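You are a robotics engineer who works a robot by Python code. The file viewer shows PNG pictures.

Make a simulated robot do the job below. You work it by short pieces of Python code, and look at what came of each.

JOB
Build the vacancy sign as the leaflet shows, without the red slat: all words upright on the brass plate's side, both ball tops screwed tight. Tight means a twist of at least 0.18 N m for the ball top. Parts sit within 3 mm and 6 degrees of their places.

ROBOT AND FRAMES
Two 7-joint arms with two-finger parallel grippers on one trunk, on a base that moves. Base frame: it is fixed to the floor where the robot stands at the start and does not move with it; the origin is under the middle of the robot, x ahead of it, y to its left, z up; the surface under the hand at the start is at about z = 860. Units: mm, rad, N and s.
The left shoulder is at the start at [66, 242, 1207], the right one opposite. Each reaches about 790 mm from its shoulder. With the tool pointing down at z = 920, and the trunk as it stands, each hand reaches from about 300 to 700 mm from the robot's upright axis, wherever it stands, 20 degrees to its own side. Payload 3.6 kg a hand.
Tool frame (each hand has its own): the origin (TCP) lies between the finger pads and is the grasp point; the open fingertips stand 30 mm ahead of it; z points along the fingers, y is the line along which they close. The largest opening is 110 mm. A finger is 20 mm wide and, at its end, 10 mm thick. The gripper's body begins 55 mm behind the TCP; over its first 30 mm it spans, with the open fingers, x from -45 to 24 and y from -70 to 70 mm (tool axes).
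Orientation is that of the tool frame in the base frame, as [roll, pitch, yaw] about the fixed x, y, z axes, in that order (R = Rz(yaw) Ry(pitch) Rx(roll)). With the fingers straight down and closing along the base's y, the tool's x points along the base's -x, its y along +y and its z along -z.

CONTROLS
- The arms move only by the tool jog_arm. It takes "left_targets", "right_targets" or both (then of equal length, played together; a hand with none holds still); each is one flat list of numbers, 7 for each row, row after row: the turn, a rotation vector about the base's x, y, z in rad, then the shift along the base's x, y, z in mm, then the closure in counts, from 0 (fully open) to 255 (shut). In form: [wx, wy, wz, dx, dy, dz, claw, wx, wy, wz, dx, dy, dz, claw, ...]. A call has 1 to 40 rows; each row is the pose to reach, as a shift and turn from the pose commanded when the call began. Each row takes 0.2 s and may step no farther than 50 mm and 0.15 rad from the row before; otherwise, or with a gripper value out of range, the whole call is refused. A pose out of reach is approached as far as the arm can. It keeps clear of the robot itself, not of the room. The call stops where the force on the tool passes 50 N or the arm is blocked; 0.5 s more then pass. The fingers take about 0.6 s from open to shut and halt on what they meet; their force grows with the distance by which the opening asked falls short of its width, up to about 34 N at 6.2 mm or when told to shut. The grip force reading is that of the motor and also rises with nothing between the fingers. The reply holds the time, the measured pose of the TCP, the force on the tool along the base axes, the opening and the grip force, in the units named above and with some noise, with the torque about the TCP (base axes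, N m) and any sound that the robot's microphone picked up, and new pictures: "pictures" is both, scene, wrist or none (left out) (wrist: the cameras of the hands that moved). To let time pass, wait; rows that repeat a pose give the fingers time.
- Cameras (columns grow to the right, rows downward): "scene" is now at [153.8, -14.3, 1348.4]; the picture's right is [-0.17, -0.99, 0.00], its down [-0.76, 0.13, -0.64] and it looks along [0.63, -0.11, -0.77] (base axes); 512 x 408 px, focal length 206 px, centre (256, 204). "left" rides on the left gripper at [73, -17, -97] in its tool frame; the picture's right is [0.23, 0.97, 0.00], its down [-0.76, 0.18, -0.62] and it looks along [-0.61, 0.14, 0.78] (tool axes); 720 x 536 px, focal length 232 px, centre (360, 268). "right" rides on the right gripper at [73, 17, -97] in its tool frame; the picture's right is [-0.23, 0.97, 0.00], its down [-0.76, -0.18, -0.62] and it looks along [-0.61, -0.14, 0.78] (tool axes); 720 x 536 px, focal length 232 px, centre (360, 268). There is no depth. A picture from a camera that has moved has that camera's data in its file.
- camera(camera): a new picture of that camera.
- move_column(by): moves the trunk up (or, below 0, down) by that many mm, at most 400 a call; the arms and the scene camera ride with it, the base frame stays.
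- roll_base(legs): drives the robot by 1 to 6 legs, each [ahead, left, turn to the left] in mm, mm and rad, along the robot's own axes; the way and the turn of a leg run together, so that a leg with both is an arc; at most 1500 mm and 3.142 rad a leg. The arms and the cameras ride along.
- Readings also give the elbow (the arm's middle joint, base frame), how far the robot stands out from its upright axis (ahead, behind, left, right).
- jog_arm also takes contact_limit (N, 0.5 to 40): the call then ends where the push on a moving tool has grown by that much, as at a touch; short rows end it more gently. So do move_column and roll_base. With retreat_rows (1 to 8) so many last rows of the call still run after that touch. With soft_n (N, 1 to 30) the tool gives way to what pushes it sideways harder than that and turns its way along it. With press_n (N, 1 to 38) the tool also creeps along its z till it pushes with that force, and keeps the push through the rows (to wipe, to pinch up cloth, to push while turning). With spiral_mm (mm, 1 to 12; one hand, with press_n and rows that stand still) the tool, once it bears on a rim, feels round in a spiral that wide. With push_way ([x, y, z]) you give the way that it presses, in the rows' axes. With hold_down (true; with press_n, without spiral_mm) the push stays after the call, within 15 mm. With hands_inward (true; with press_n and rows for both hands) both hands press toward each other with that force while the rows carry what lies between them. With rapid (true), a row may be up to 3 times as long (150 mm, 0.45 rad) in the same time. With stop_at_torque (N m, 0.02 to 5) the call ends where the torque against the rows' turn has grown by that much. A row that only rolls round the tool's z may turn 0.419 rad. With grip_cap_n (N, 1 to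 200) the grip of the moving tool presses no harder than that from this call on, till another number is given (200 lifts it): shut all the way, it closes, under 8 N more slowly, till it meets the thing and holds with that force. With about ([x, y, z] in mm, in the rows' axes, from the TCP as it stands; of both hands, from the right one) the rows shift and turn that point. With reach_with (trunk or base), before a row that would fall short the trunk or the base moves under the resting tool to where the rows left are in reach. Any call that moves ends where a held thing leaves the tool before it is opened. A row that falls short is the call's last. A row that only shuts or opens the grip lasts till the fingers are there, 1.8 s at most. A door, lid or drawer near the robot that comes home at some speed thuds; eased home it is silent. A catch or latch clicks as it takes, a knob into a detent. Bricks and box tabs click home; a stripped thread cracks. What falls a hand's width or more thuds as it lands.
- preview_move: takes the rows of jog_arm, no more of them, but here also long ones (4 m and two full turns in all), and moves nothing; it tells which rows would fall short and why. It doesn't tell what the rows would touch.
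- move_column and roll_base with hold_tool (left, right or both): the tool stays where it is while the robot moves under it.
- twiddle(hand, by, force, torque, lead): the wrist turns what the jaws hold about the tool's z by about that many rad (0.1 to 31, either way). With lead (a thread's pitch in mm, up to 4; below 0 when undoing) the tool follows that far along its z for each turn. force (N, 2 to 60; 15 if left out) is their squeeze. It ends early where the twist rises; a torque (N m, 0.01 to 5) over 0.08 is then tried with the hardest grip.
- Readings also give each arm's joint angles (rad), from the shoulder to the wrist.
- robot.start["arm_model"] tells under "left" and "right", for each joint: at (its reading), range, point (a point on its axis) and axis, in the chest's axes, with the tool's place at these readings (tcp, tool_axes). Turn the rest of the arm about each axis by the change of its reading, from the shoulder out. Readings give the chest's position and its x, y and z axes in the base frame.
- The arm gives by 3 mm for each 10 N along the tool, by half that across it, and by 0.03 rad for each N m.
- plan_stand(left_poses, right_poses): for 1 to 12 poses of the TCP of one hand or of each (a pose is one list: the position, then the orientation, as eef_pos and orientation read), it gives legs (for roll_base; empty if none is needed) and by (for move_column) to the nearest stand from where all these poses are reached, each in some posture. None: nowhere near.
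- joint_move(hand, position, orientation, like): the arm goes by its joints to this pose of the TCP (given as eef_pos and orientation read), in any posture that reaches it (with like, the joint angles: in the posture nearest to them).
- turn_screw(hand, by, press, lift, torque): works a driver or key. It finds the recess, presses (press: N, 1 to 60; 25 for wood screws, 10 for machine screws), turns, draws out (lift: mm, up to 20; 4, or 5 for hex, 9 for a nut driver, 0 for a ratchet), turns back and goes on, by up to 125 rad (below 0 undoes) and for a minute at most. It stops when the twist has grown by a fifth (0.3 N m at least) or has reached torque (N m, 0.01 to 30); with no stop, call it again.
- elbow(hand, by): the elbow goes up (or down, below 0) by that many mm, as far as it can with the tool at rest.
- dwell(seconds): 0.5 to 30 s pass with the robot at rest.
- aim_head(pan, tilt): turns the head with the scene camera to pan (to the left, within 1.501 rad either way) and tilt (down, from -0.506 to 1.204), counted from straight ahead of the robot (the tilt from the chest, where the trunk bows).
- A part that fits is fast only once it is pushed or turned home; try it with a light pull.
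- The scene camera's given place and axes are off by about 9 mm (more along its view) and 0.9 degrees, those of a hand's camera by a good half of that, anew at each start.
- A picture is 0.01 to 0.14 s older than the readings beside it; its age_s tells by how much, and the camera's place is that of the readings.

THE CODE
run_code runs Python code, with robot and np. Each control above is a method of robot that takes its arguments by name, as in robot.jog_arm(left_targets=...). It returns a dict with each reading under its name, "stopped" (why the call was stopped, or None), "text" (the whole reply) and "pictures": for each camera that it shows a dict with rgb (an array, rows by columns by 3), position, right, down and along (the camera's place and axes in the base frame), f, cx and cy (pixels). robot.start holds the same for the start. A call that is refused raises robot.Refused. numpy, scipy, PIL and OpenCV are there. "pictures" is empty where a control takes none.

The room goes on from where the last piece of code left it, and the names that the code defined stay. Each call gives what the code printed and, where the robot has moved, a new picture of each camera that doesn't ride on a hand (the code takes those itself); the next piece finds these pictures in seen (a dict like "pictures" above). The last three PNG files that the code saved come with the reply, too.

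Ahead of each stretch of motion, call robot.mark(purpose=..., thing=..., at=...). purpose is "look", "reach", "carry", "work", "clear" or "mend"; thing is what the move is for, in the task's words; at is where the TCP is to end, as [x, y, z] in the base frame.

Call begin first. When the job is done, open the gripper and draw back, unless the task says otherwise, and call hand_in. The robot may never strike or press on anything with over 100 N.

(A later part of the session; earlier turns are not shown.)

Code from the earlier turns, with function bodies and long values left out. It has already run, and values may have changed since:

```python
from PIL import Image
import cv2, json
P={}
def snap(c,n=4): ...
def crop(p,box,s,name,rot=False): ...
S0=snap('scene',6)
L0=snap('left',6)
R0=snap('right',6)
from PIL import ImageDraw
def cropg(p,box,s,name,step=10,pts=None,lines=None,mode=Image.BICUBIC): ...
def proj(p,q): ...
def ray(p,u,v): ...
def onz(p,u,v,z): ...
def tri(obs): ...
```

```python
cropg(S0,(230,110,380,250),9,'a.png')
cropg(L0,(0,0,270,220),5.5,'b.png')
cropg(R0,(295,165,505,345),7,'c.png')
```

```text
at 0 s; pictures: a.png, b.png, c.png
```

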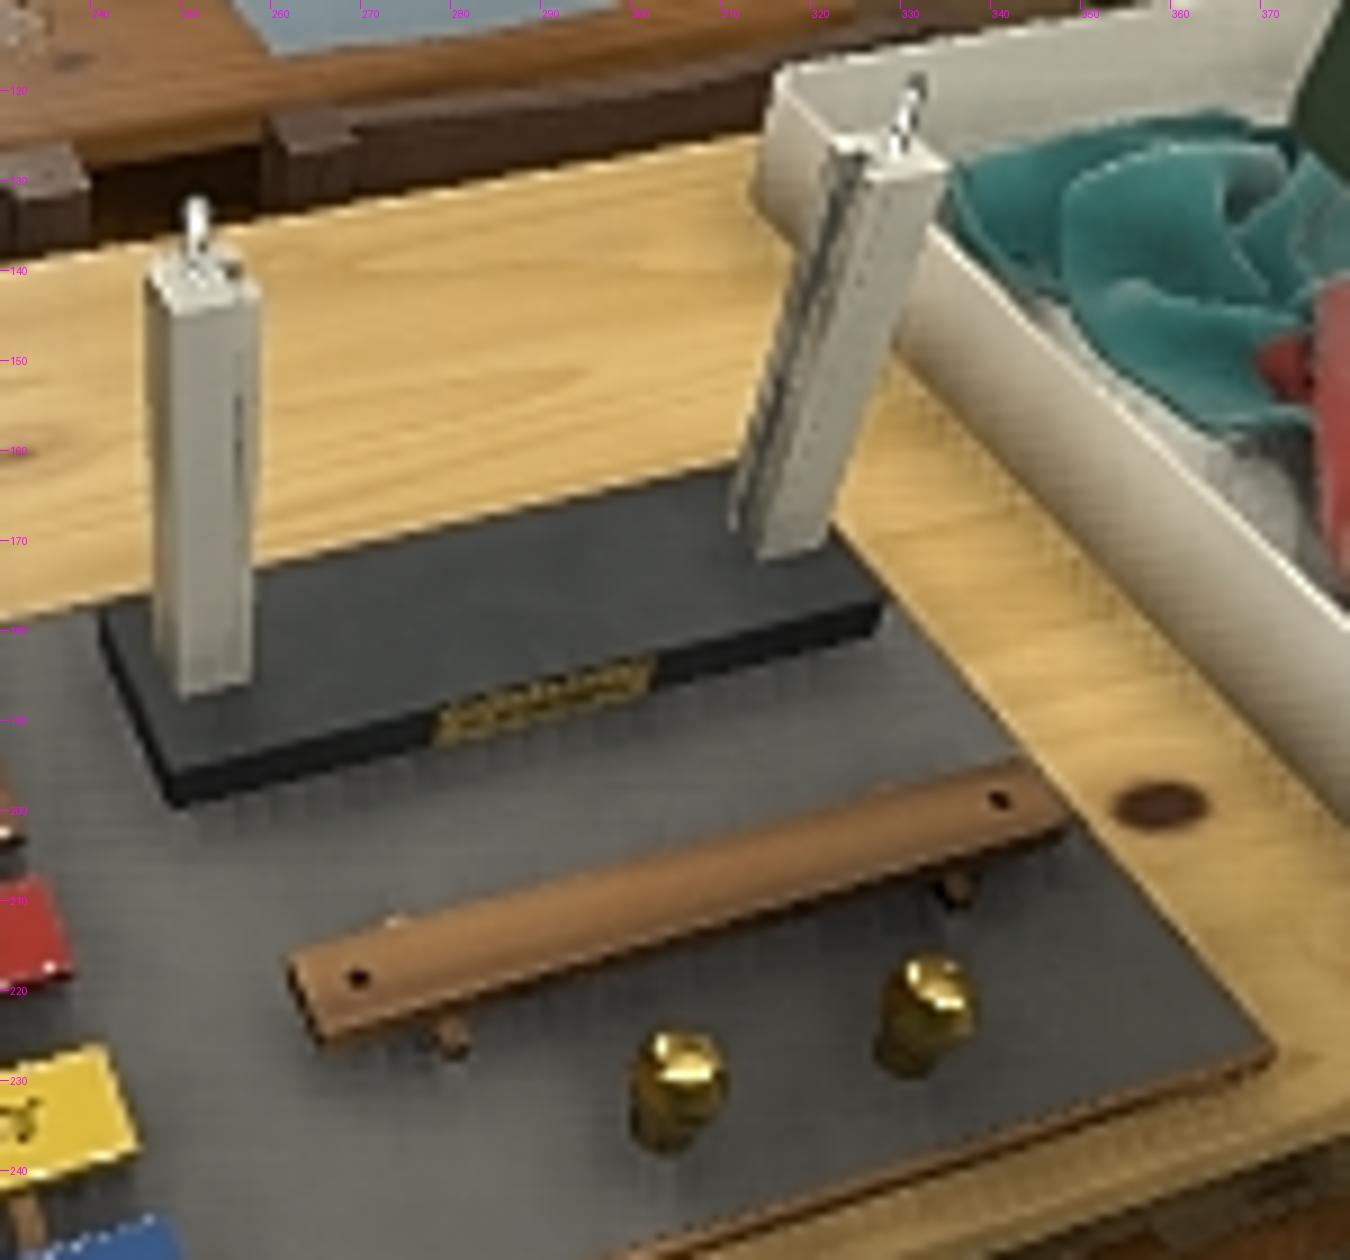

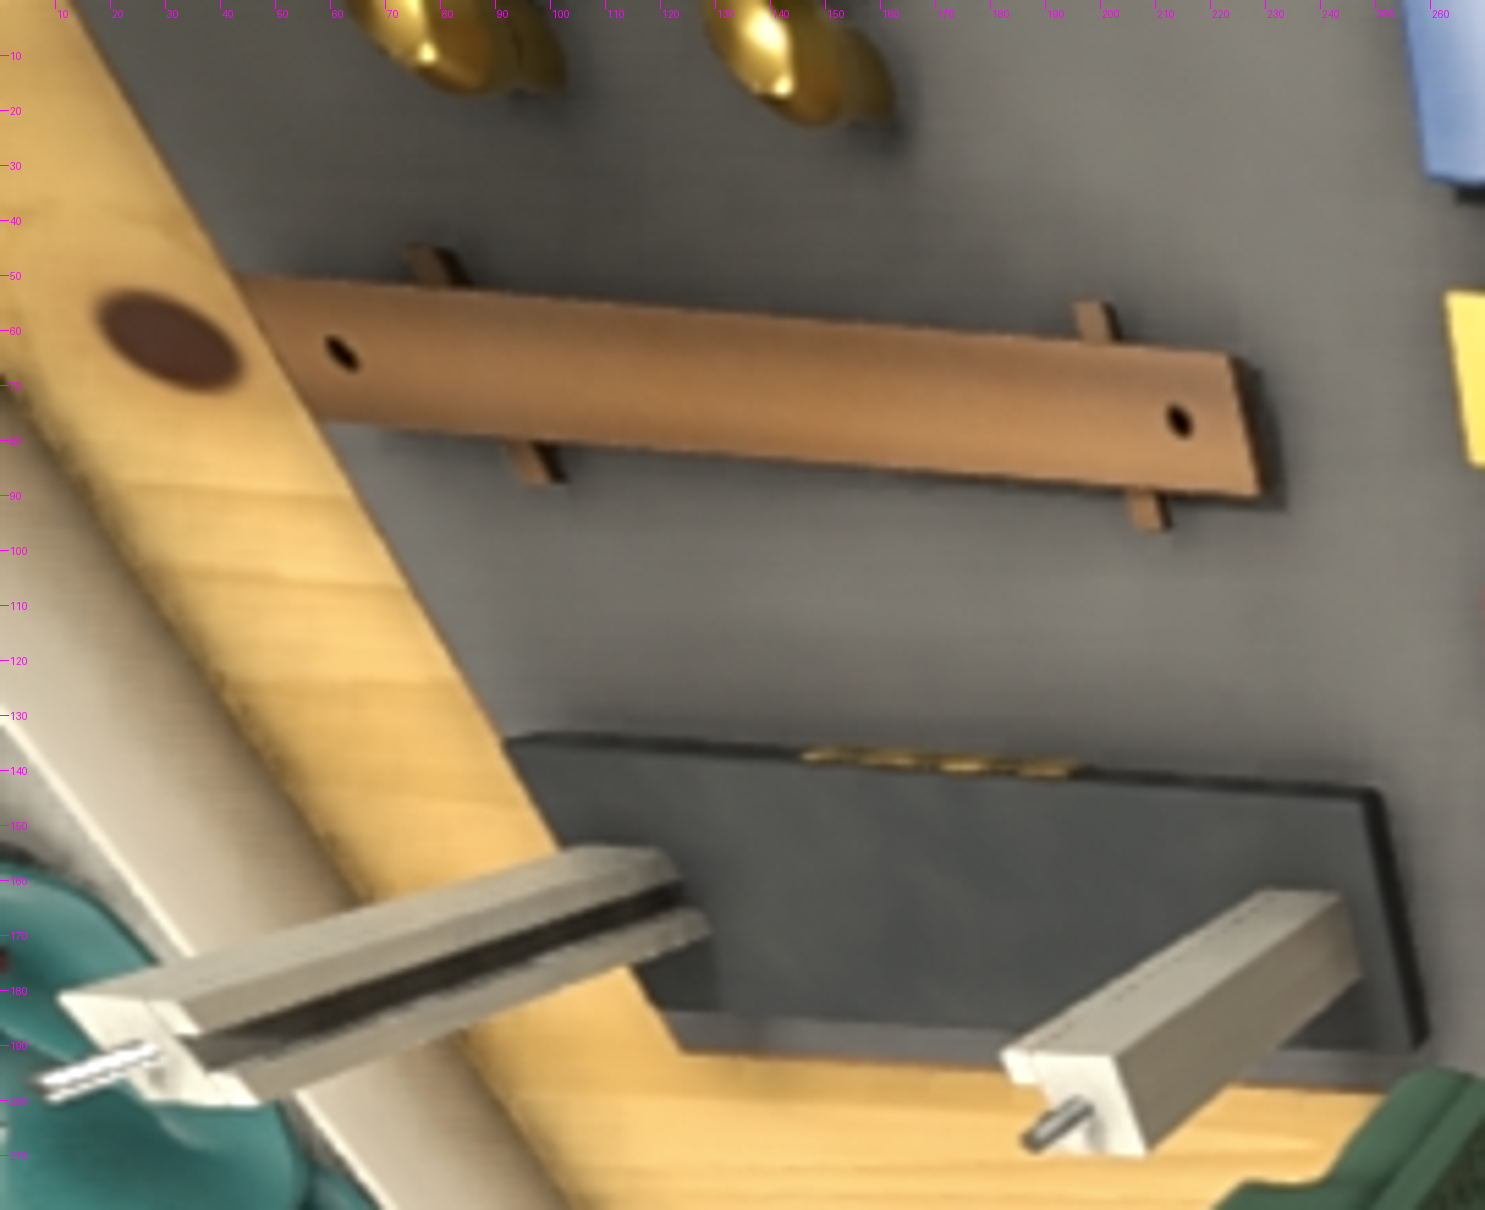

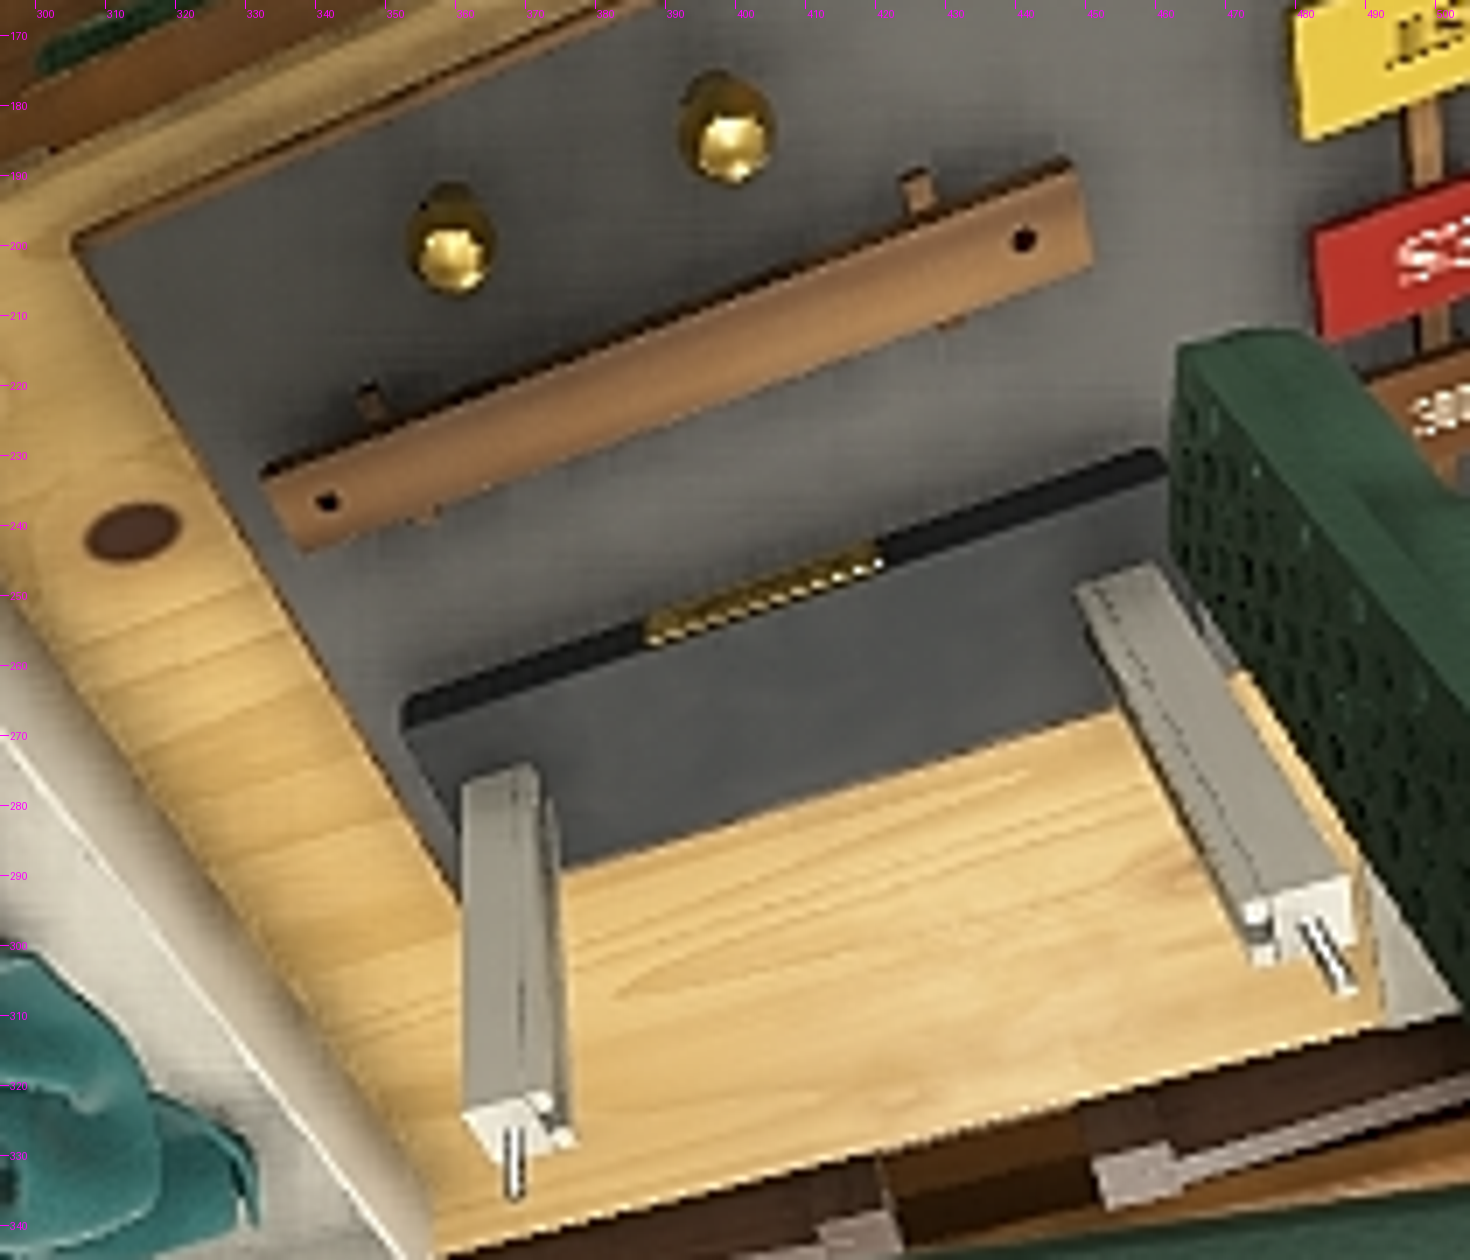

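```python
from scipy.spatial.transform import Rotation as Rot
from scipy.optimize import least_squares
S0['cam']='scene';L0['cam']='left';R0['cam']='right'
OBS=[]
def add(p,box,s,d,w=1.0):
    for k,(X,Y) in d.items(): OBS.append((p,k,box[0]+X/s,box[1]+Y/s,w))
add(S0,(230,110),9,dict(sL=(197,200),sR=(917,78),hL=(359,977),hR=(1000,800),rFL=(288,962),rNL=(327,1037),rNR=(1071,817),rFR=(1018,757),bNL=(172,778),bNR=(886,594),bFL=(103,603),pLNL=(170,313),pLNR=(259,296),pLFL=(146,262),pRNL=(868,183),pRNR=(947,168),qLNL=(182,698),qLNR=(252,682),qRNL=(757,561),qRNR=(823,548),ballL=(681,1075),ballR=(931,998),knot=(1161,805),mNR=(1277,1045)))
add(L0,(0,0),5.5,dict(sL=(1033,1141),sR=(45,1088),hL=(1180,421),hR=(342,353),rNL=(1226,354),rFL=(1260,495),rNR=(232,272),rFR=(322,420),bNL=(1362,799),bNR=(502,742),bFL=(1414,1050),pLNL=(1113,1057),pLFL=(1146,1156),pLNR=(1001,1050),pRNR=(58,992),pRNL=(177,1002),pRFL=(260,1105),qLNL=(1340,895),qLNR=(1262,890),qRNL=(660,848),qRNR=(575,845),knot=(169,341)))
add(R0,(295,165),7,dict(sL=(1345,990),sR=(514,1194),hL=(1024,240),hR=(328,502),rNL=(1076,168),rFL=(1094,263),rNR=(262,481),rFR=(303,554),bNR=(405,733),pLNL=(1343,875),pLNR=(1243,903),pLFL=(1354,940),pRNR=(463,1117),pRNL=(548,1092),pRFL=(577,1143),qLNL=(1153,563),qLNR=(1077,588),qRNL=(532,762),qRNR=(462,786),ballL=(729,138),ballR=(453,250),knot=(133,532),mNR=(70,240)))
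add(S0,(140,170),9,dict(gFL=(137,217),gFR=(753,88),gNR=(773,155),gNL=(143,298),wFL=(157,367),wFR=(808,214),wNR=(835,292),wNL=(163,459),dFL=(163,510),dFR=(853,337),dNR=(884,428),dNL=(172,617),yFL=(171,710),yFR=(913,505),yNR=(950,607),yNL=(182,835),uFL=(189,910),uFR=(975,673),uNR=(1018,794),uNL=(200,1053),mNL=(112,1160)))
add(L0,(245,0),6,dict(uNL=(962,46),uFL=(938,270),uFR=(86,193),yNR=(107,318),yNL=(928,389),yFL=(905,569),yFR=(134,505),dNR=(155,640),dNL=(885,694),dFL=(868,843),dFR=(176,793),wNR=(192,862),wNL=(859,910),wFL=(843,1032),wFR=(209,990),gNR=(232,1082),gNL=(840,1124),gFL=(829,1228),gFR=(245,1192),mNL=(1068,18)))
add(R0,(465,50),6,dict(uNL=(902,153),uFL=(872,313),uFR=(77,631),uNR=(66,508),yNL=(860,400),yFL=(836,536),yFR=(98,812),yNR=(89,703),dNL=(811,640),dFL=(793,750),dFR=(115,985),dNR=(108,892),wNL=(775,808),wFL=(761,905),gNL=(753,980),gFL=(741,1060),mNL=(975,57)))
CAMS=['scene','left','right']
CAL={c:np.zeros(6) for c in CAMS}
def fix(p,e=None):
    e=CAL[p['cam']] if e is None else e
    M=np.array([p['right'],p['down'],p['along']]).T
    U,_,Vt=np.linalg.svd(M);M=U@Vt
    M2=M@Rot.from_rotvec(e[3:6]).as_matrix()
    q=dict(p);q['position']=p['position']+M@e[:3];q['right'],q['down'],q['along']=M2.T
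    return q
def BA(extra=None,show=True):
    names=sorted({o[1] for o in OBS}); names=[n for n in names if sum(o[1]==n for o in OBS)>1]
    X0=np.array([tri([(fix(o[0]),o[2],o[3]) for o in OBS if o[1]==n])[0] for n in names])
    pics=list({id(o[0]):o[0] for o in OBS}.values())
    def res(x):
        E={c:x[6*i:6*i+6] for i,c in enumerate(CAMS)}
        X=dict(zip(names,x[18:].reshape(-1,3)))
        F={id(p):fix(p,E[p['cam']]) for p in pics}
        r=[(proj(F[id(p)],X[k])-[u,v])*w/0.4 for p,k,u,v,w in OBS if k in X]
        for c in CAMS:
            s=1 if c=='scene' else .55
            r.append(E[c][:3]/(5.2*s)); r.append(E[c][3:]/(0.009*s))
        if extra: r.append(np.array(extra(X)))
        return np.concatenate(r)
    s=least_squares(res,np.concatenate([CAL[c] for c in CAMS]+[X0.ravel()]),loss='soft_l1',x_scale='jac')
    for i,c in enumerate(CAMS): CAL[c]=s.x[6*i:6*i+6]
    X=dict(zip(names,s.x[18:].reshape(-1,3)))
    if show:
        print(CAL,'rms',np.sqrt(np.mean(s.fun**2)))
        for k,v in X.items(): print(k,v.round(1))
    return X
def ex(X):
    zs=np.array([X[k][2] for k in X if k[0] in 'gwdyu' and len(k)==3])
    r=list((zs-zs.mean())/0.3)
    r+=[(X['sL'][2]-X['sR'][2])/.3,(X['hL'][2]-X['hR'][2])/.3]
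    for k in ['LNL','LNR','RNL','RNR']: r+=list((X['p'+k]-X['q'+k])[:2]/.3)
    return r
X=BA(ex)
```

```text
{'scene': array([-14.271,   1.005,  23.439,   0.008,   0.009,  -0.012]), 'left': array([-1.385,  5.452, -4.282, -0.007,  0.005, -0.002]), 'right': array([-0.633, -5.99 ,  0.595,  0.005, -0.003,  0.001])} rms 0.6064045515565191
bFL [637.2 -40.1 900.1]
bNL [558.2 -53.6 897. ]
bNR [ 601.7 -308.   901.1]
ballL [ 422.5 -173.9  905.3]
ballR [ 435.8 -252.1  905.5]
dFL [493.9 187.2 893. ]
dFR [527.7  -9.4 892.9]
dNL [458.7 180.1 893. ]
dNR [492.2 -15.  893. ]
gFL [609.8 210.7 893. ]
gFR [643.2  13.9 892.9]
gNL [575.2 203.4 893. ]
gNR [607.2   8.7 893. ]
hL [472.9 -95.9 897.2]
hR [ 509.5 -309.5  897.2]
knot [ 523.2 -384.3  866.6]
mNL [326.7 182.4 875.2]
mNR [ 419. -363.  878.]
pLFL [ 612.2  -55.7 1046.3]
pLNL [ 587.7  -60.  1045.4]
pLNR [ 590.9  -84.2 1047. ]
pRFL [ 648.  -264.8 1046.6]
pRNL [ 622.4 -268.  1047.1]
pRNR [ 626.7 -293.6 1047.1]
qLNL [587.7 -60.  902.9]
qLNR [591.  -84.2 904.2]
qRNL [ 622.3 -268.1  905.2]
qRNR [ 626.6 -293.6  906. ]
rFL [484.7 -76.8 895.7]
rFR [ 526.7 -323.   896.6]
rNL [455.4 -82.1 896.6]
rNR [ 497.6 -327.1  898.6]
sL [ 601.4  -68.1 1068.8]
sR [ 638.2 -281.5 1068.7]
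uFL [375.1 165.3 892.9]
uFR [408.3 -30.3 892.9]
uNL [340.1 158.4 893. ]
uNR [373.4 -36.1 892.9]
wFL [546.6 195.9 893. ]
wFR [580.1   0.6 892.9]
wNL [512.1 189.3 892.9]
wNR [545.  -5. 893.]
yFL [430.7 176.6 892.9]
yFR [464.1 -20.2 893. ]
yNL [395.7 170.  892.9]
yNR [429.2 -25.9 893. ]
at 0 s; pictures: none, as the robot has not moved
```

```python
for p,k,u,v,w in OBS:
    if k in X: 
        e=proj(fix(p),X[k])-[u,v]
        if np.abs(e).max()>.45: print(p['cam'],k,e.round(2))
from scipy.ndimage import map_coordinates
def edgepts(p,a,b,n=30,w=5,ch=None):
    im=p['rgb'].astype(float)
    a=np.array(a,float);b=np.array(b,float);t=(b-a)/np.linalg.norm(b-a);nn=np.array([-t[1],t[0]])
    out=[];ss=np.arange(-w,w+.01,.1)
    for f in np.linspace(0,1,n):
        c=a+(b-a)*f;prof=0
        for dt in (-1,-.5,0,.5,1):
            q=c+dt*t+ss[:,None]*nn
            prof=prof+np.array([map_coordinates(im[...,i],[q[:,1]-.5,q[:,0]-.5],order=1,mode='nearest') for i in range(3)])/5
        g=np.linalg.norm(prof[:,10:]-prof[:,:-10],axis=0);s2=ss[5:-5]
        i=g.argmax();m=(np.abs(s2-s2[i])<1.3);ww=np.clip(g[m]-.4*g[i],0,None)
        out.append(c+nn*(s2[m]@ww/ww.sum()))
    return np.array(out)
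def straight(p,a,b,w=5):
    q=edgepts(p,a,b,25,w);c=q.mean(0);_,_,V=np.linalg.svd(q-c);print(((q-c)@V[1]).round(1))
straight(R0,(310,198),(620,61),3)
straight(R0,(170,246),(710,4),4)
straight(S0,(48,345),(478,199),3)
straight(L0,(560,5),(470,235),4)
straight(L0,(15,2),(88,130),4)
cropg(L0,(150,180,300,300),8,'a.png')
cropg(L0,(420,220,560,345),8,'b.png')
cropg(R0,(190,200,580,380),4,'c.png')
```

```text
scene sL [-0.02  0.57]
scene rFL [-0.09 -0.63]
scene pLNL [0.46 0.3 ]
scene qRNR [ 0.08 -0.86]
scene mNR [0.32 0.56]
left qRNL [0.67 0.19]
right sL [-0.04 -0.47]
right pRNR [ 0.   -0.63]
scene mNL [-0.1  -0.68]
right uFR [0.21 0.53]
right gFL [-0.18  0.48]
[-0.1 -0.1  0.   0.   0.   0.1 -0.1  0.1 -0.1  0.1  0.   0.1  0.1 -0.
  0.1  0.   0.1 -0.1  0.1 -0.   0.  -0.1 -0.  -0.  -0. ]
[-0.4 -0.4 -0.5 -0.4 -0.3 -0.6 -0.7 -0.7  2.1  2.1 -0.9 -3.  -1.   2.2
  2.3  2.3  2.2 -1.3  2.3 -1.4 -1.5  2.4 -1.5 -1.6 -1.6]
[-0.1 -0.   0.   0.1  0.2  0.1 -0.1 -0.2 -0.1 -0.1 -0.1  0.1  0.1  0.1
 -0.  -0.1  0.2  0.1  0.   0.7  0.9 -1.6 -1.5  0.6  0.7]
[ 0.  -0.1 -0.1 -0.  -0.  -0.   0.1 -0.   0.  -0.1  0.1  0.   0.   0.
  0.1 -0.  -0.1  0.   0.1  0.1  0.  -0.1 -0.1  0.  -0.1]
[ 0.  -0.1 -0.1 -0.  -0.   0.   0.   0.1  0.2  0.2  0.  -0.2 -0.2 -0.1
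  0.1  0.1  0.1 -0.1  0.  -0.1 -0.2 -0.1 -0.   0.1  0.2]
at 0 s; pictures: a.png, b.png, c.png
```

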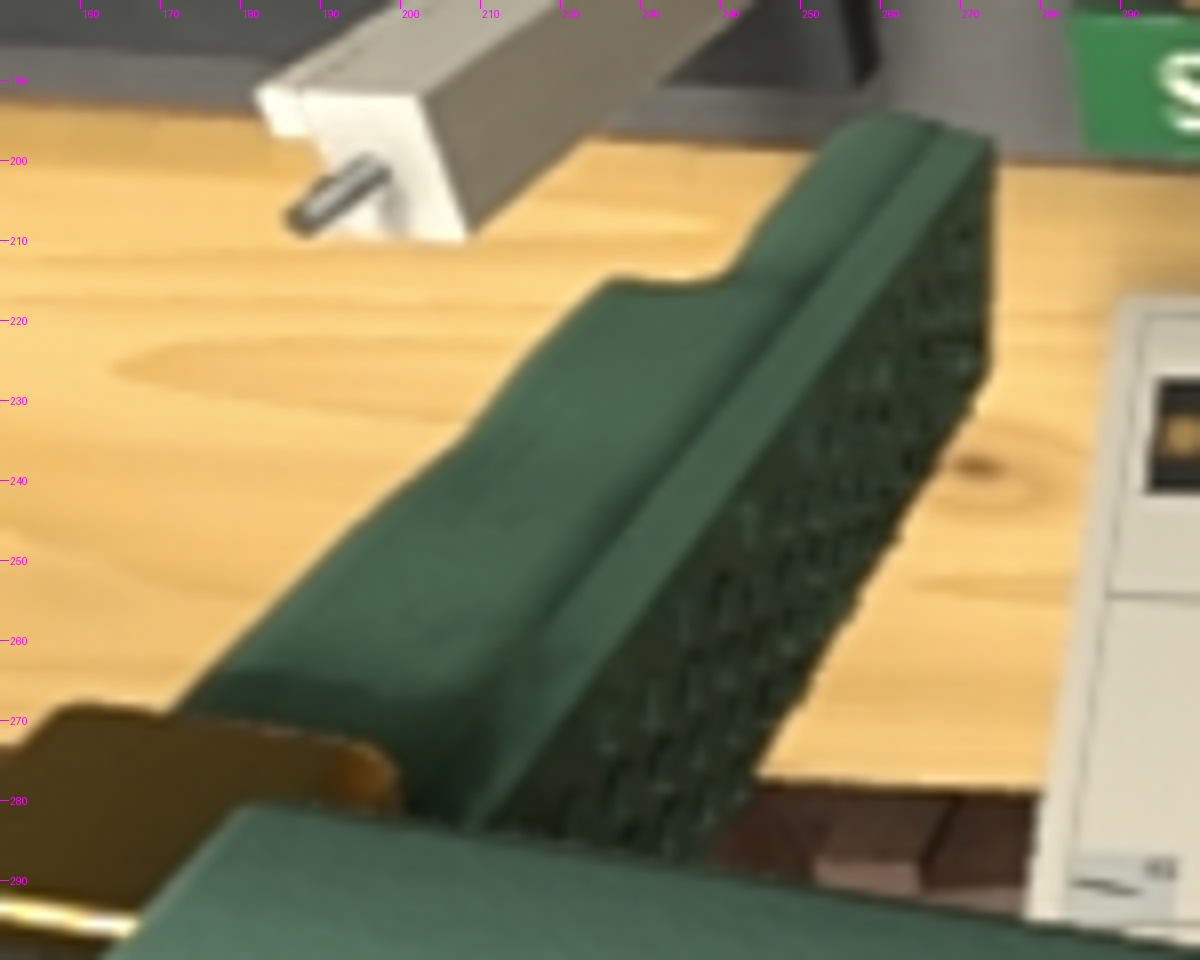

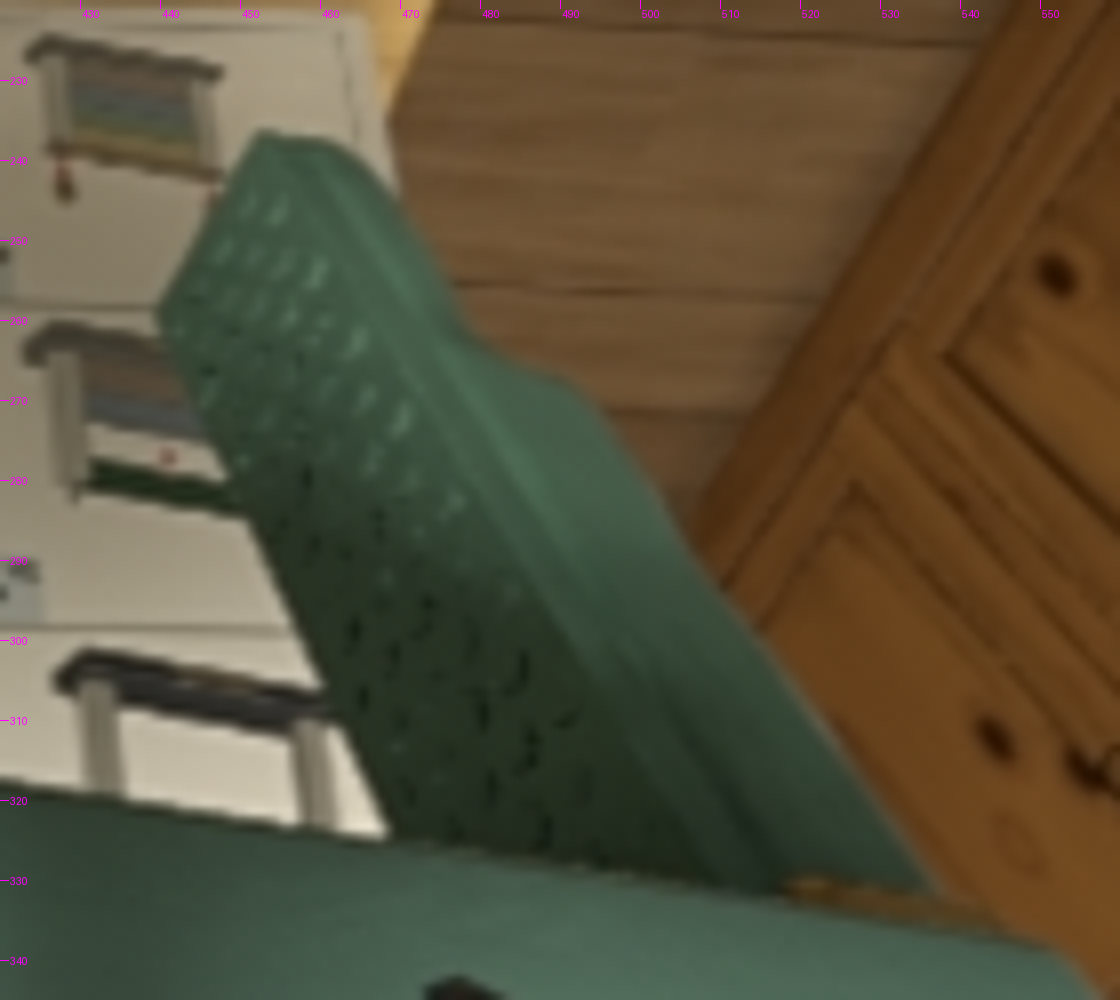

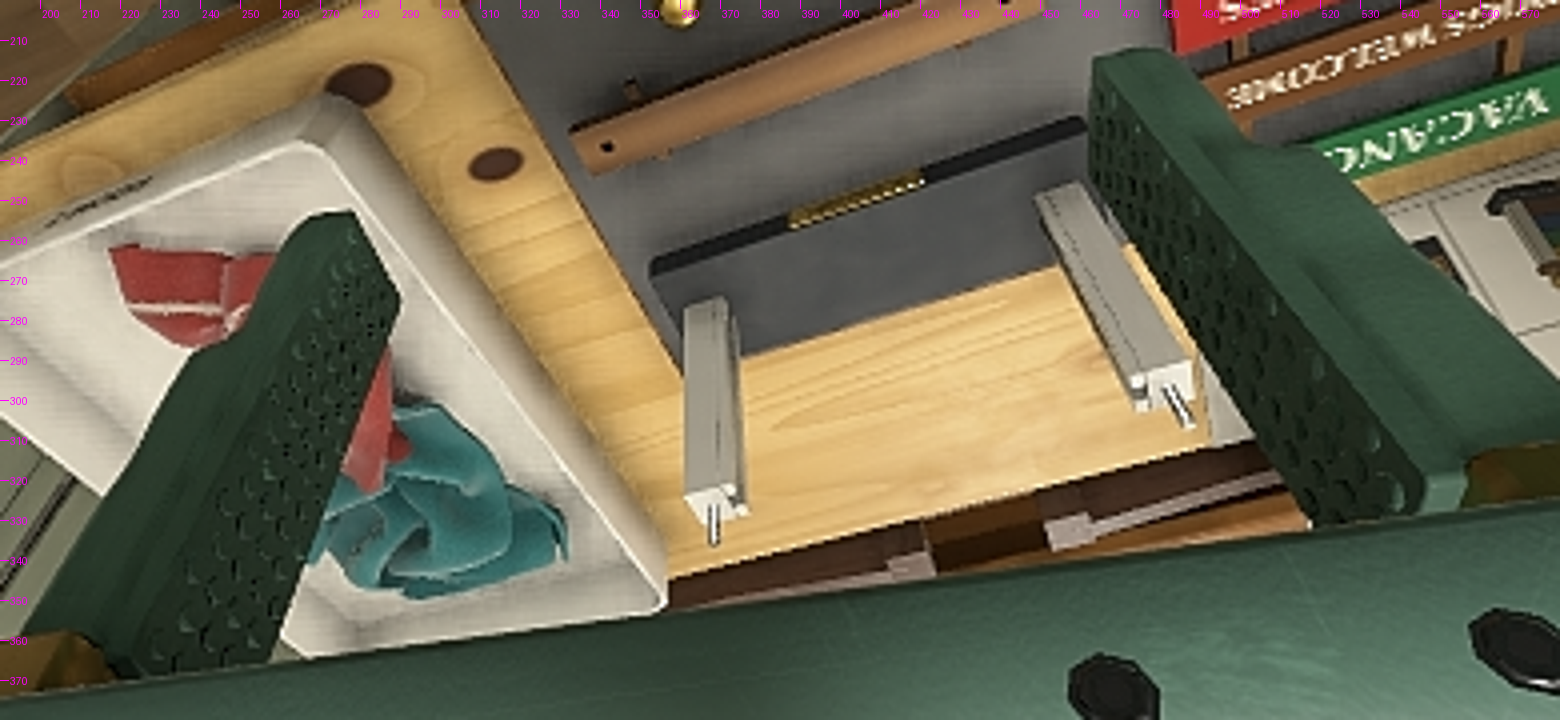

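```python
def RM(o): return Rot.from_euler('xyz',o).as_matrix()
NOM={}
for c in ['left','right']:
    ps=[];Ms=[];ee=[]
    for i in range(10):
        r=robot.camera(camera=c);p=r['pictures'][c]
        if i==0: print(r.keys())
        rr=r if c+'_eef_pos' in r else robot.start
        R=RM(rr[c+'_orientation']);t=np.array(rr[c+'_eef_pos'])
        ps.append(R.T@(p['position']-t));Ms.append(R.T@np.array([p['right'],p['down'],p['along']]).T);ee.append(np.r_[t,p['position']])
    print(np.mean(ps,0),np.std(ps,0),np.std(ee,0));print(np.mean(Ms,0).T)
def blob(p,u,v,r=16,th=45):
    x0,y0=int(u-r),int(v-r);a=p['rgb'][y0:y0+2*r,x0:x0+2*r].astype(float)
    g=a[...,1]-a[...,0];m=(g<0.45*np.median(g[[0,-1]])).astype(np.uint8)
    n,l,st,ce=cv2.connectedComponentsWithStats(m);i=1+st[1:,4].argmax()
    from scipy.ndimage import binary_fill_holes
    yy,xx=np.nonzero(binary_fill_holes(l==i));return np.array([x0+xx.mean()+.5,y0+yy.mean()+.5])
scr={'left':[blob(L0,u/2,v/2) for u,v in [(404,621),(588,646),(961,699),(1091,717)]],'right':[blob(R0,u/2,v/2,18) for u,v in [(379,808),(521,792),(938,748),(1144,724)]]}
print(scr)
cropg(R0,(440,200,520,280),12,'a.png')
cropg(R0,(230,235,310,315),12,'b.png')
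cropg(S0,(0,0,512,150),3,'c.png')
```

```text
dict_keys(['stopped', 'text', 'taken', 'pictures'])
[ 72.29  -16.597 -96.874] [0. 0. 0.] [0. 0. 0. 0. 0. 0.]
[[ 0.227  0.974 -0.003]
 [-0.762  0.176 -0.623]
 [-0.607  0.144  0.782]]
dict_keys(['stopped', 'text', 'taken', 'pictures'])
[ 72.882  17.001 -97.072] [0. 0. 0.] [0. 0. 0. 0. 0. 0.]
[[-0.227  0.974  0.   ]
 [-0.76  -0.177 -0.625]
 [-0.609 -0.142  0.78 ]]
{'left': [array([201.896, 310.46 ]), array([293.924, 323.381]), array([480.803, 349.817]), array([545.555, 359.051])], 'right': [array([189.812, 404.01 ]), array([261.101, 396.217]), array([468.446, 374.102]), array([572.109, 362.954])]}
at 0 s; pictures: a.png, b.png, c.png
```

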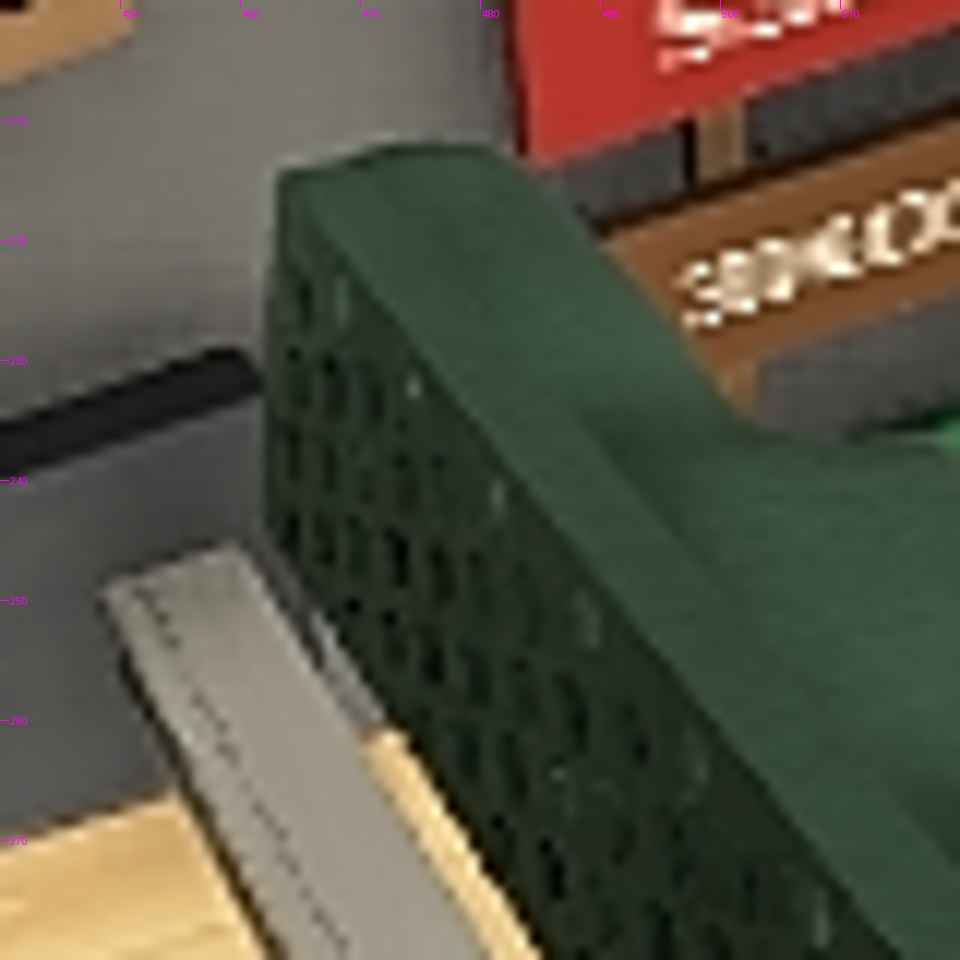

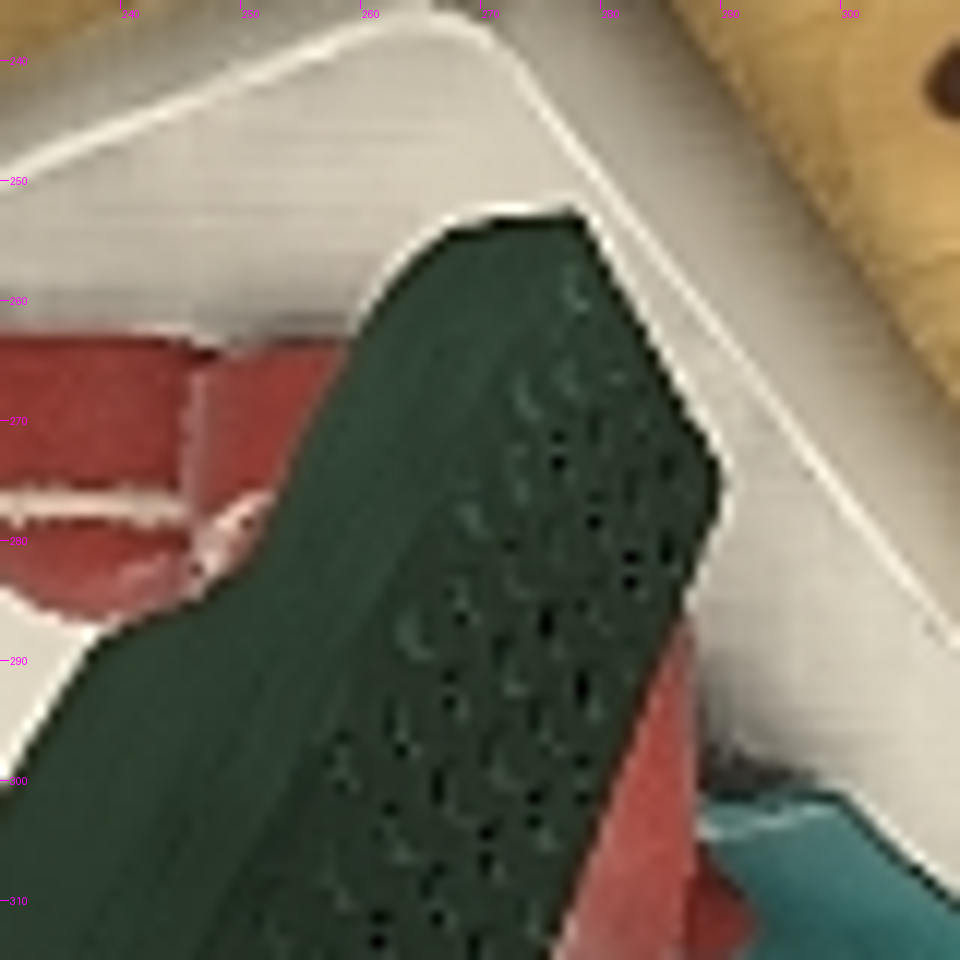

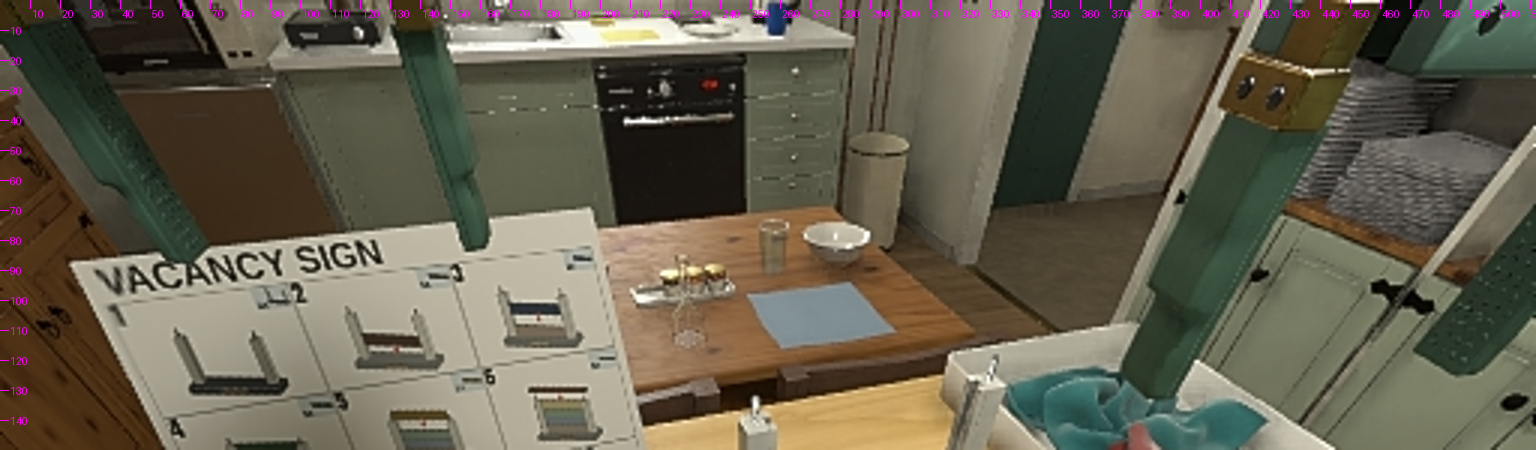

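```python
def nom(c):
    s=-1 if c=='left' else 1
    return dict(cam=c,position=np.array([72.6,s*16.9,-97.1]),right=np.array([-s*.2267,.974,0]),down=np.array([-.762,-s*.177,-.6229]),along=np.array([-.6066,-s*.1414,.7823]),f=231.8,cx=360.,cy=268.)
TIP={'left':{(1,-1):(274.3,197.2),(-1,-1):(274,226.5),(1,1):(452.4,236),(-1,1):(439.6,259)},
     'right':{(1,1):(463.2,214.2),(-1,1):(462.2,244),(1,-1):(278.2,252.5),(-1,-1):(290.5,275)}}
st=robot.start
def toolres(E,g):
    r=[]
    w,zt,a,b,sx,sz=g
    for c in ['left','right']:
        q=fix(nom(c),E[c])
        for (i,j),uv in TIP[c].items(): r+=list((proj(q,[i*w,j*55,zt])-uv)/.4)
        for y,uv in zip([-a,-b,b,a],scr[c]): r+=list((proj(q,[sx,y,sz])-uv)/.6)
    q=fix(S0,E['scene'])
    for c,i,j,uv in [('left',1,1,(65,87.7)),('left',-1,1,(70,83)),('right',-1,-1,(471,117.3)),('right',1,-1,(484,125.3))]:
        r+=list((proj(q,np.array(st[c+'_eef_pos'])+RM(st[c+'_orientation'])@[i*w,j*55,zt])-uv)/1.)
    r+=[(zt-30)/.5,(w-10)/1.,(sx-24)/3]
    return np.array(r)
G=np.array([10,30,55,30,24,-62.])
from scipy.sparse import lil_matrix
def BA(extra=None,show=True):
    global G
    names=sorted({o[1] for o in OBS}); names=[n for n in names if sum(o[1]==n for o in OBS)>1]
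    X0=np.array([tri([(fix(o[0]),o[2],o[3]) for o in OBS if o[1]==n])[0] for n in names])
    pics=list({id(o[0]):o[0] for o in OBS}.values())
    grp=[]
    for p in pics:
        oo=[o for o in OBS if o[0] is p and o[1] in names]
        grp.append((p,[names.index(o[1]) for o in oo],np.array([o[2:4] for o in oo]),np.array([o[4] for o in oo])))
    n0=24+6*len(pics)
    def res(x):
        E={c:x[6*i:6*i+6] for i,c in enumerate(CAMS)}
        XX=x[n0:].reshape(-1,3);X=dict(zip(names,XX));r=[]
        for j,(p,ix,uv,w) in enumerate(grp):
            de=x[24+6*j:30+6*j]
            r.append(((proj(fix(p,E[p['cam']]+de),XX[ix]).T-uv)*w[:,None]/.35).ravel())
            r.append(de[:3]/.3);r.append(de[3:]/.001)
        for c in CAMS:
            s=1 if c=='scene' else .55
            r.append(E[c][:3]/(9*s)); r.append(E[c][3:]/(0.015*s))
        r.append(toolres(E,x[18:24]))
        if extra: r.append(np.array(extra(X)))
        return np.concatenate(r)
    s=least_squares(res,np.concatenate([CAL[c] for c in CAMS]+[G,np.zeros(6*len(pics)),X0.ravel()]),loss='soft_l1',x_scale='jac',max_nfev=40)
    for i,c in enumerate(CAMS): CAL[c]=s.x[6*i:6*i+6]
    G=s.x[18:24]
    X=dict(zip(names,s.x[n0:].reshape(-1,3)))
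    print(CAL,G,'rms',np.sqrt(np.mean(s.fun**2)));print(s.x[24:n0].reshape(-1,6)*[1,1,1,1000,1000,1000])
    if show:
        print(toolres(CAL,G).round(1))
        for k,v in X.items(): print(k,v.round(1))
    return X
X=BA(ex)
```

```text
{'scene': array([-11.841,   2.581,  27.018,   0.005,   0.011,  -0.014]), 'left': array([-3.266,  1.42 ,  0.798, -0.006,  0.003, -0.003]), 'right': array([-4.541, -7.706,  5.211,  0.007, -0.005, -0.001])} [  9.466  29.921  44.926  24.628  23.247 -62.839] rms 0.5940283800647553
[[-0.025  0.119  0.18  -0.482 -0.15   0.172]
 [-0.06   0.253 -0.218 -0.387 -0.016 -0.63 ]
 [ 0.008 -0.107  0.007  0.309 -0.021  0.008]]
[ 0.2 -0.2  0.6 -0.8 -0.1 -0.3 -0.9  0.5  0.2 -0.3 -0.  -0.  -0.3  0.3
  0.1  0.3  0.2  1.5 -0.4 -1.3 -0.2 -0.3  0.4  0.9 -0.  -0.2 -0.1  0.1
  0.  -0.1  0.1  0.  -0.9  0.3  0.2 -0.7 -0.2 -1.1  1.4 -0.4 -0.2 -0.5
 -0.3]
bFL [639.1 -44.  891.2]
bNL [559.5 -57.5 888.5]
bNR [ 603.2 -313.5  893.1]
ballL [ 422.8 -178.6  897.9]
ballR [ 436.1 -257.1  898.3]
dFL [494.8 184.7 884.6]
dFR [528.8 -13.  884.5]
dNL [459.4 177.5 884.6]
dNR [493.1 -18.6 884.6]
gFL [611.2 208.  884.5]
gFR [644.8  10.4 884.5]
gNL [576.4 200.8 884.5]
gNR [608.7   5.2 884.6]
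hL [ 473.7 -100.   889.2]
hR [ 510.5 -315.2  889.2]
knot [ 524.2 -390.4  858.5]
mNL [326.7 180.1 866.8]
mNR [ 419.  -368.5  871.2]
pLFL [ 613.9  -59.4 1038.8]
pLNL [ 589.3  -63.8 1037.9]
pLNR [ 592.5  -88.2 1039.6]
pRFL [ 649.8 -269.7 1039.5]
pRNL [ 624.1 -273.  1039.9]
pRNR [ 628.3 -298.7 1040. ]
qLNL [589.2 -63.9 894.5]
qLNR [592.5 -88.2 896. ]
qRNL [ 623.8 -273.1  897.2]
qRNR [ 628.2 -298.8  898.3]
rFL [485.6 -80.9 887.5]
rFR [ 527.7 -328.6  888.7]
rNL [456.1 -86.1 888.4]
rNR [ 498.5 -332.7  890.7]
sL [ 603.   -71.8 1061.7]
sR [ 640.  -286.7 1061.6]
uFL [375.3 162.8 884.5]
uFR [408.8 -34.  884.5]
uNL [340.2 155.9 884.5]
uNR [373.7 -39.8 884.5]
wFL [547.7 193.3 884.6]
wFR [581.5  -3.  884.5]
wNL [513.  186.8 884.5]
wNR [546.2  -8.6 884.5]
yFL [431.2 174.1 884.5]
yFR [464.9 -23.9 884.5]
yNL [396.1 167.5 884.4]
yNR [429.8 -29.6 884.6]
at 0 s; pictures: none, as the robot has not moved
```

```python
print('leaflet',[onz(fix(S0),u,v,860) for u,v in [(86,205.5),(221,174.5)]],tri([(fix(S0),20+975/7,65+400/7),(fix(L0),480-930/7,330-233/7)]),tri([(fix(S0),20+548/7,65+207/7),(fix(R0),720-120/6,390-232/6)]))
for k in 'gwdyu':
    c=np.mean([X[k+s] for s in ['FL','FR','NL','NR']],0);d=X[k+'FL']+X[k+'NL']-X[k+'FR']-X[k+'NR']
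    print(k,c.round(1),np.degrees(np.arctan2(-d[0],d[1])).round(2),np.linalg.norm(d)/2)
def axes(yaw):
    return np.array([np.cos(yaw),np.sin(yaw),0]),np.array([-np.sin(yaw),np.cos(yaw),0])
Z=np.array([0,0,1.]);YAW=np.radians(9.75);A,B=axes(YAW)
def Rdown(yaw):
    a,b=axes(yaw);return np.array([b,a,-Z]).T
def Rfwd(yaw):
    a,b=axes(yaw);return np.array([b,Z,a]).T
print(np.linalg.det(Rdown(0)),np.linalg.det(Rfwd(0)))
def eul(R): return Rot.from_matrix(R).as_euler('xyz')
AM=st['arm_model'];CH=np.array(st['chest axes']).T;CP=np.array(st['chest position'])
def FK(h,q):
    m=AM[h];R=np.eye(3);t=np.zeros(3);pts=[]
    for i in range(7):
        ax=np.array(m['axis'][i]);ax/=np.linalg.norm(ax);p=np.array(m['point'][i])
        pts.append(CP+CH@(R@p+t))
        Ri=Rot.from_rotvec(ax*(q[i]-m['at'][i])).as_matrix()
        t=R@(p-Ri@p)+t;R=R@Ri
    return CP+CH@(R@np.array(m['tcp'])+t),CH@R@np.array(m['tool_axes']).T,pts
print(FK('left',st['left_joint angles'])[:2])
def prev(h,poses):
    p0=np.array(st[h+'_eef_pos']);R0_=RM(st[h+'_orientation']);rows=[]
    for p,R in poses: rows+=list(Rot.from_matrix(R@R0_.T).as_rotvec())+list(np.array(p)-p0)+[0]
    r=robot.preview_move(**{h+'_targets':[float(x) for x in rows]});print(r['text']);return r
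r=prev('left',[((541,126,1000),Rdown(YAW)),((541,126,906),Rdown(YAW)),((541,126,980),Rdown(YAW)),((530,-20,1090),Rfwd(YAW)),((369,95,1000),Rdown(YAW)),((369,95,906),Rdown(YAW)),((369,95,980),Rdown(YAW)),((530,-20,1090),Rfwd(YAW)),((604,140,1000),Rdown(YAW)),((604,140,906),Rdown(YAW))])
print(r.keys())
r=prev('right',[((560,-70,1190),Rdown(YAW)),((560,-70,1120),Rdown(YAW)),((625,-199,1120),Rdown(YAW)),((625,-199,940),Rdown(YAW)),((625,-199,1120),Rdown(YAW)),((640,-287,1120),Rdown(YAW)),((603,-72,1120),Rdown(YAW))])
```

```text
leaflet [array([620.282, 408.34 , 860.   ]), array([696.559,  17.698, 860.   ])] (array([ 749.291,  166.168, 1027.469]), [array([ 0.3, -0.1]), array([ 0.4, -0.1])]) (array([ 771.747,  294.158, 1096.752]), [array([0.2, 0.4]), array([0.5, 0.4])])
g [610.3 106.1 884.5] 9.52 199.4012936534348
w [547.1  92.1 884.5] 9.7 198.69357577791993
d [494.   82.6 884.5] 9.75 199.79566224705073
y [430.5  72.  884.5] 9.68 200.39219942200583
u [374.5  61.2 884.5] 9.68 199.09838020219348
1.0 1.0
(array([ 498.694,  134.39 , 1245.927]), array([[-1.   , -0.001,  0.001],
       [-0.001,  1.   ,  0.002],
       [-0.001,  0.002, -1.   ]]))
every row is in reach
dict_keys(['stopped', 'text', 'every row is in reach', 'pictures'])
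every row is in reach
at 0 s; pictures: scene
```

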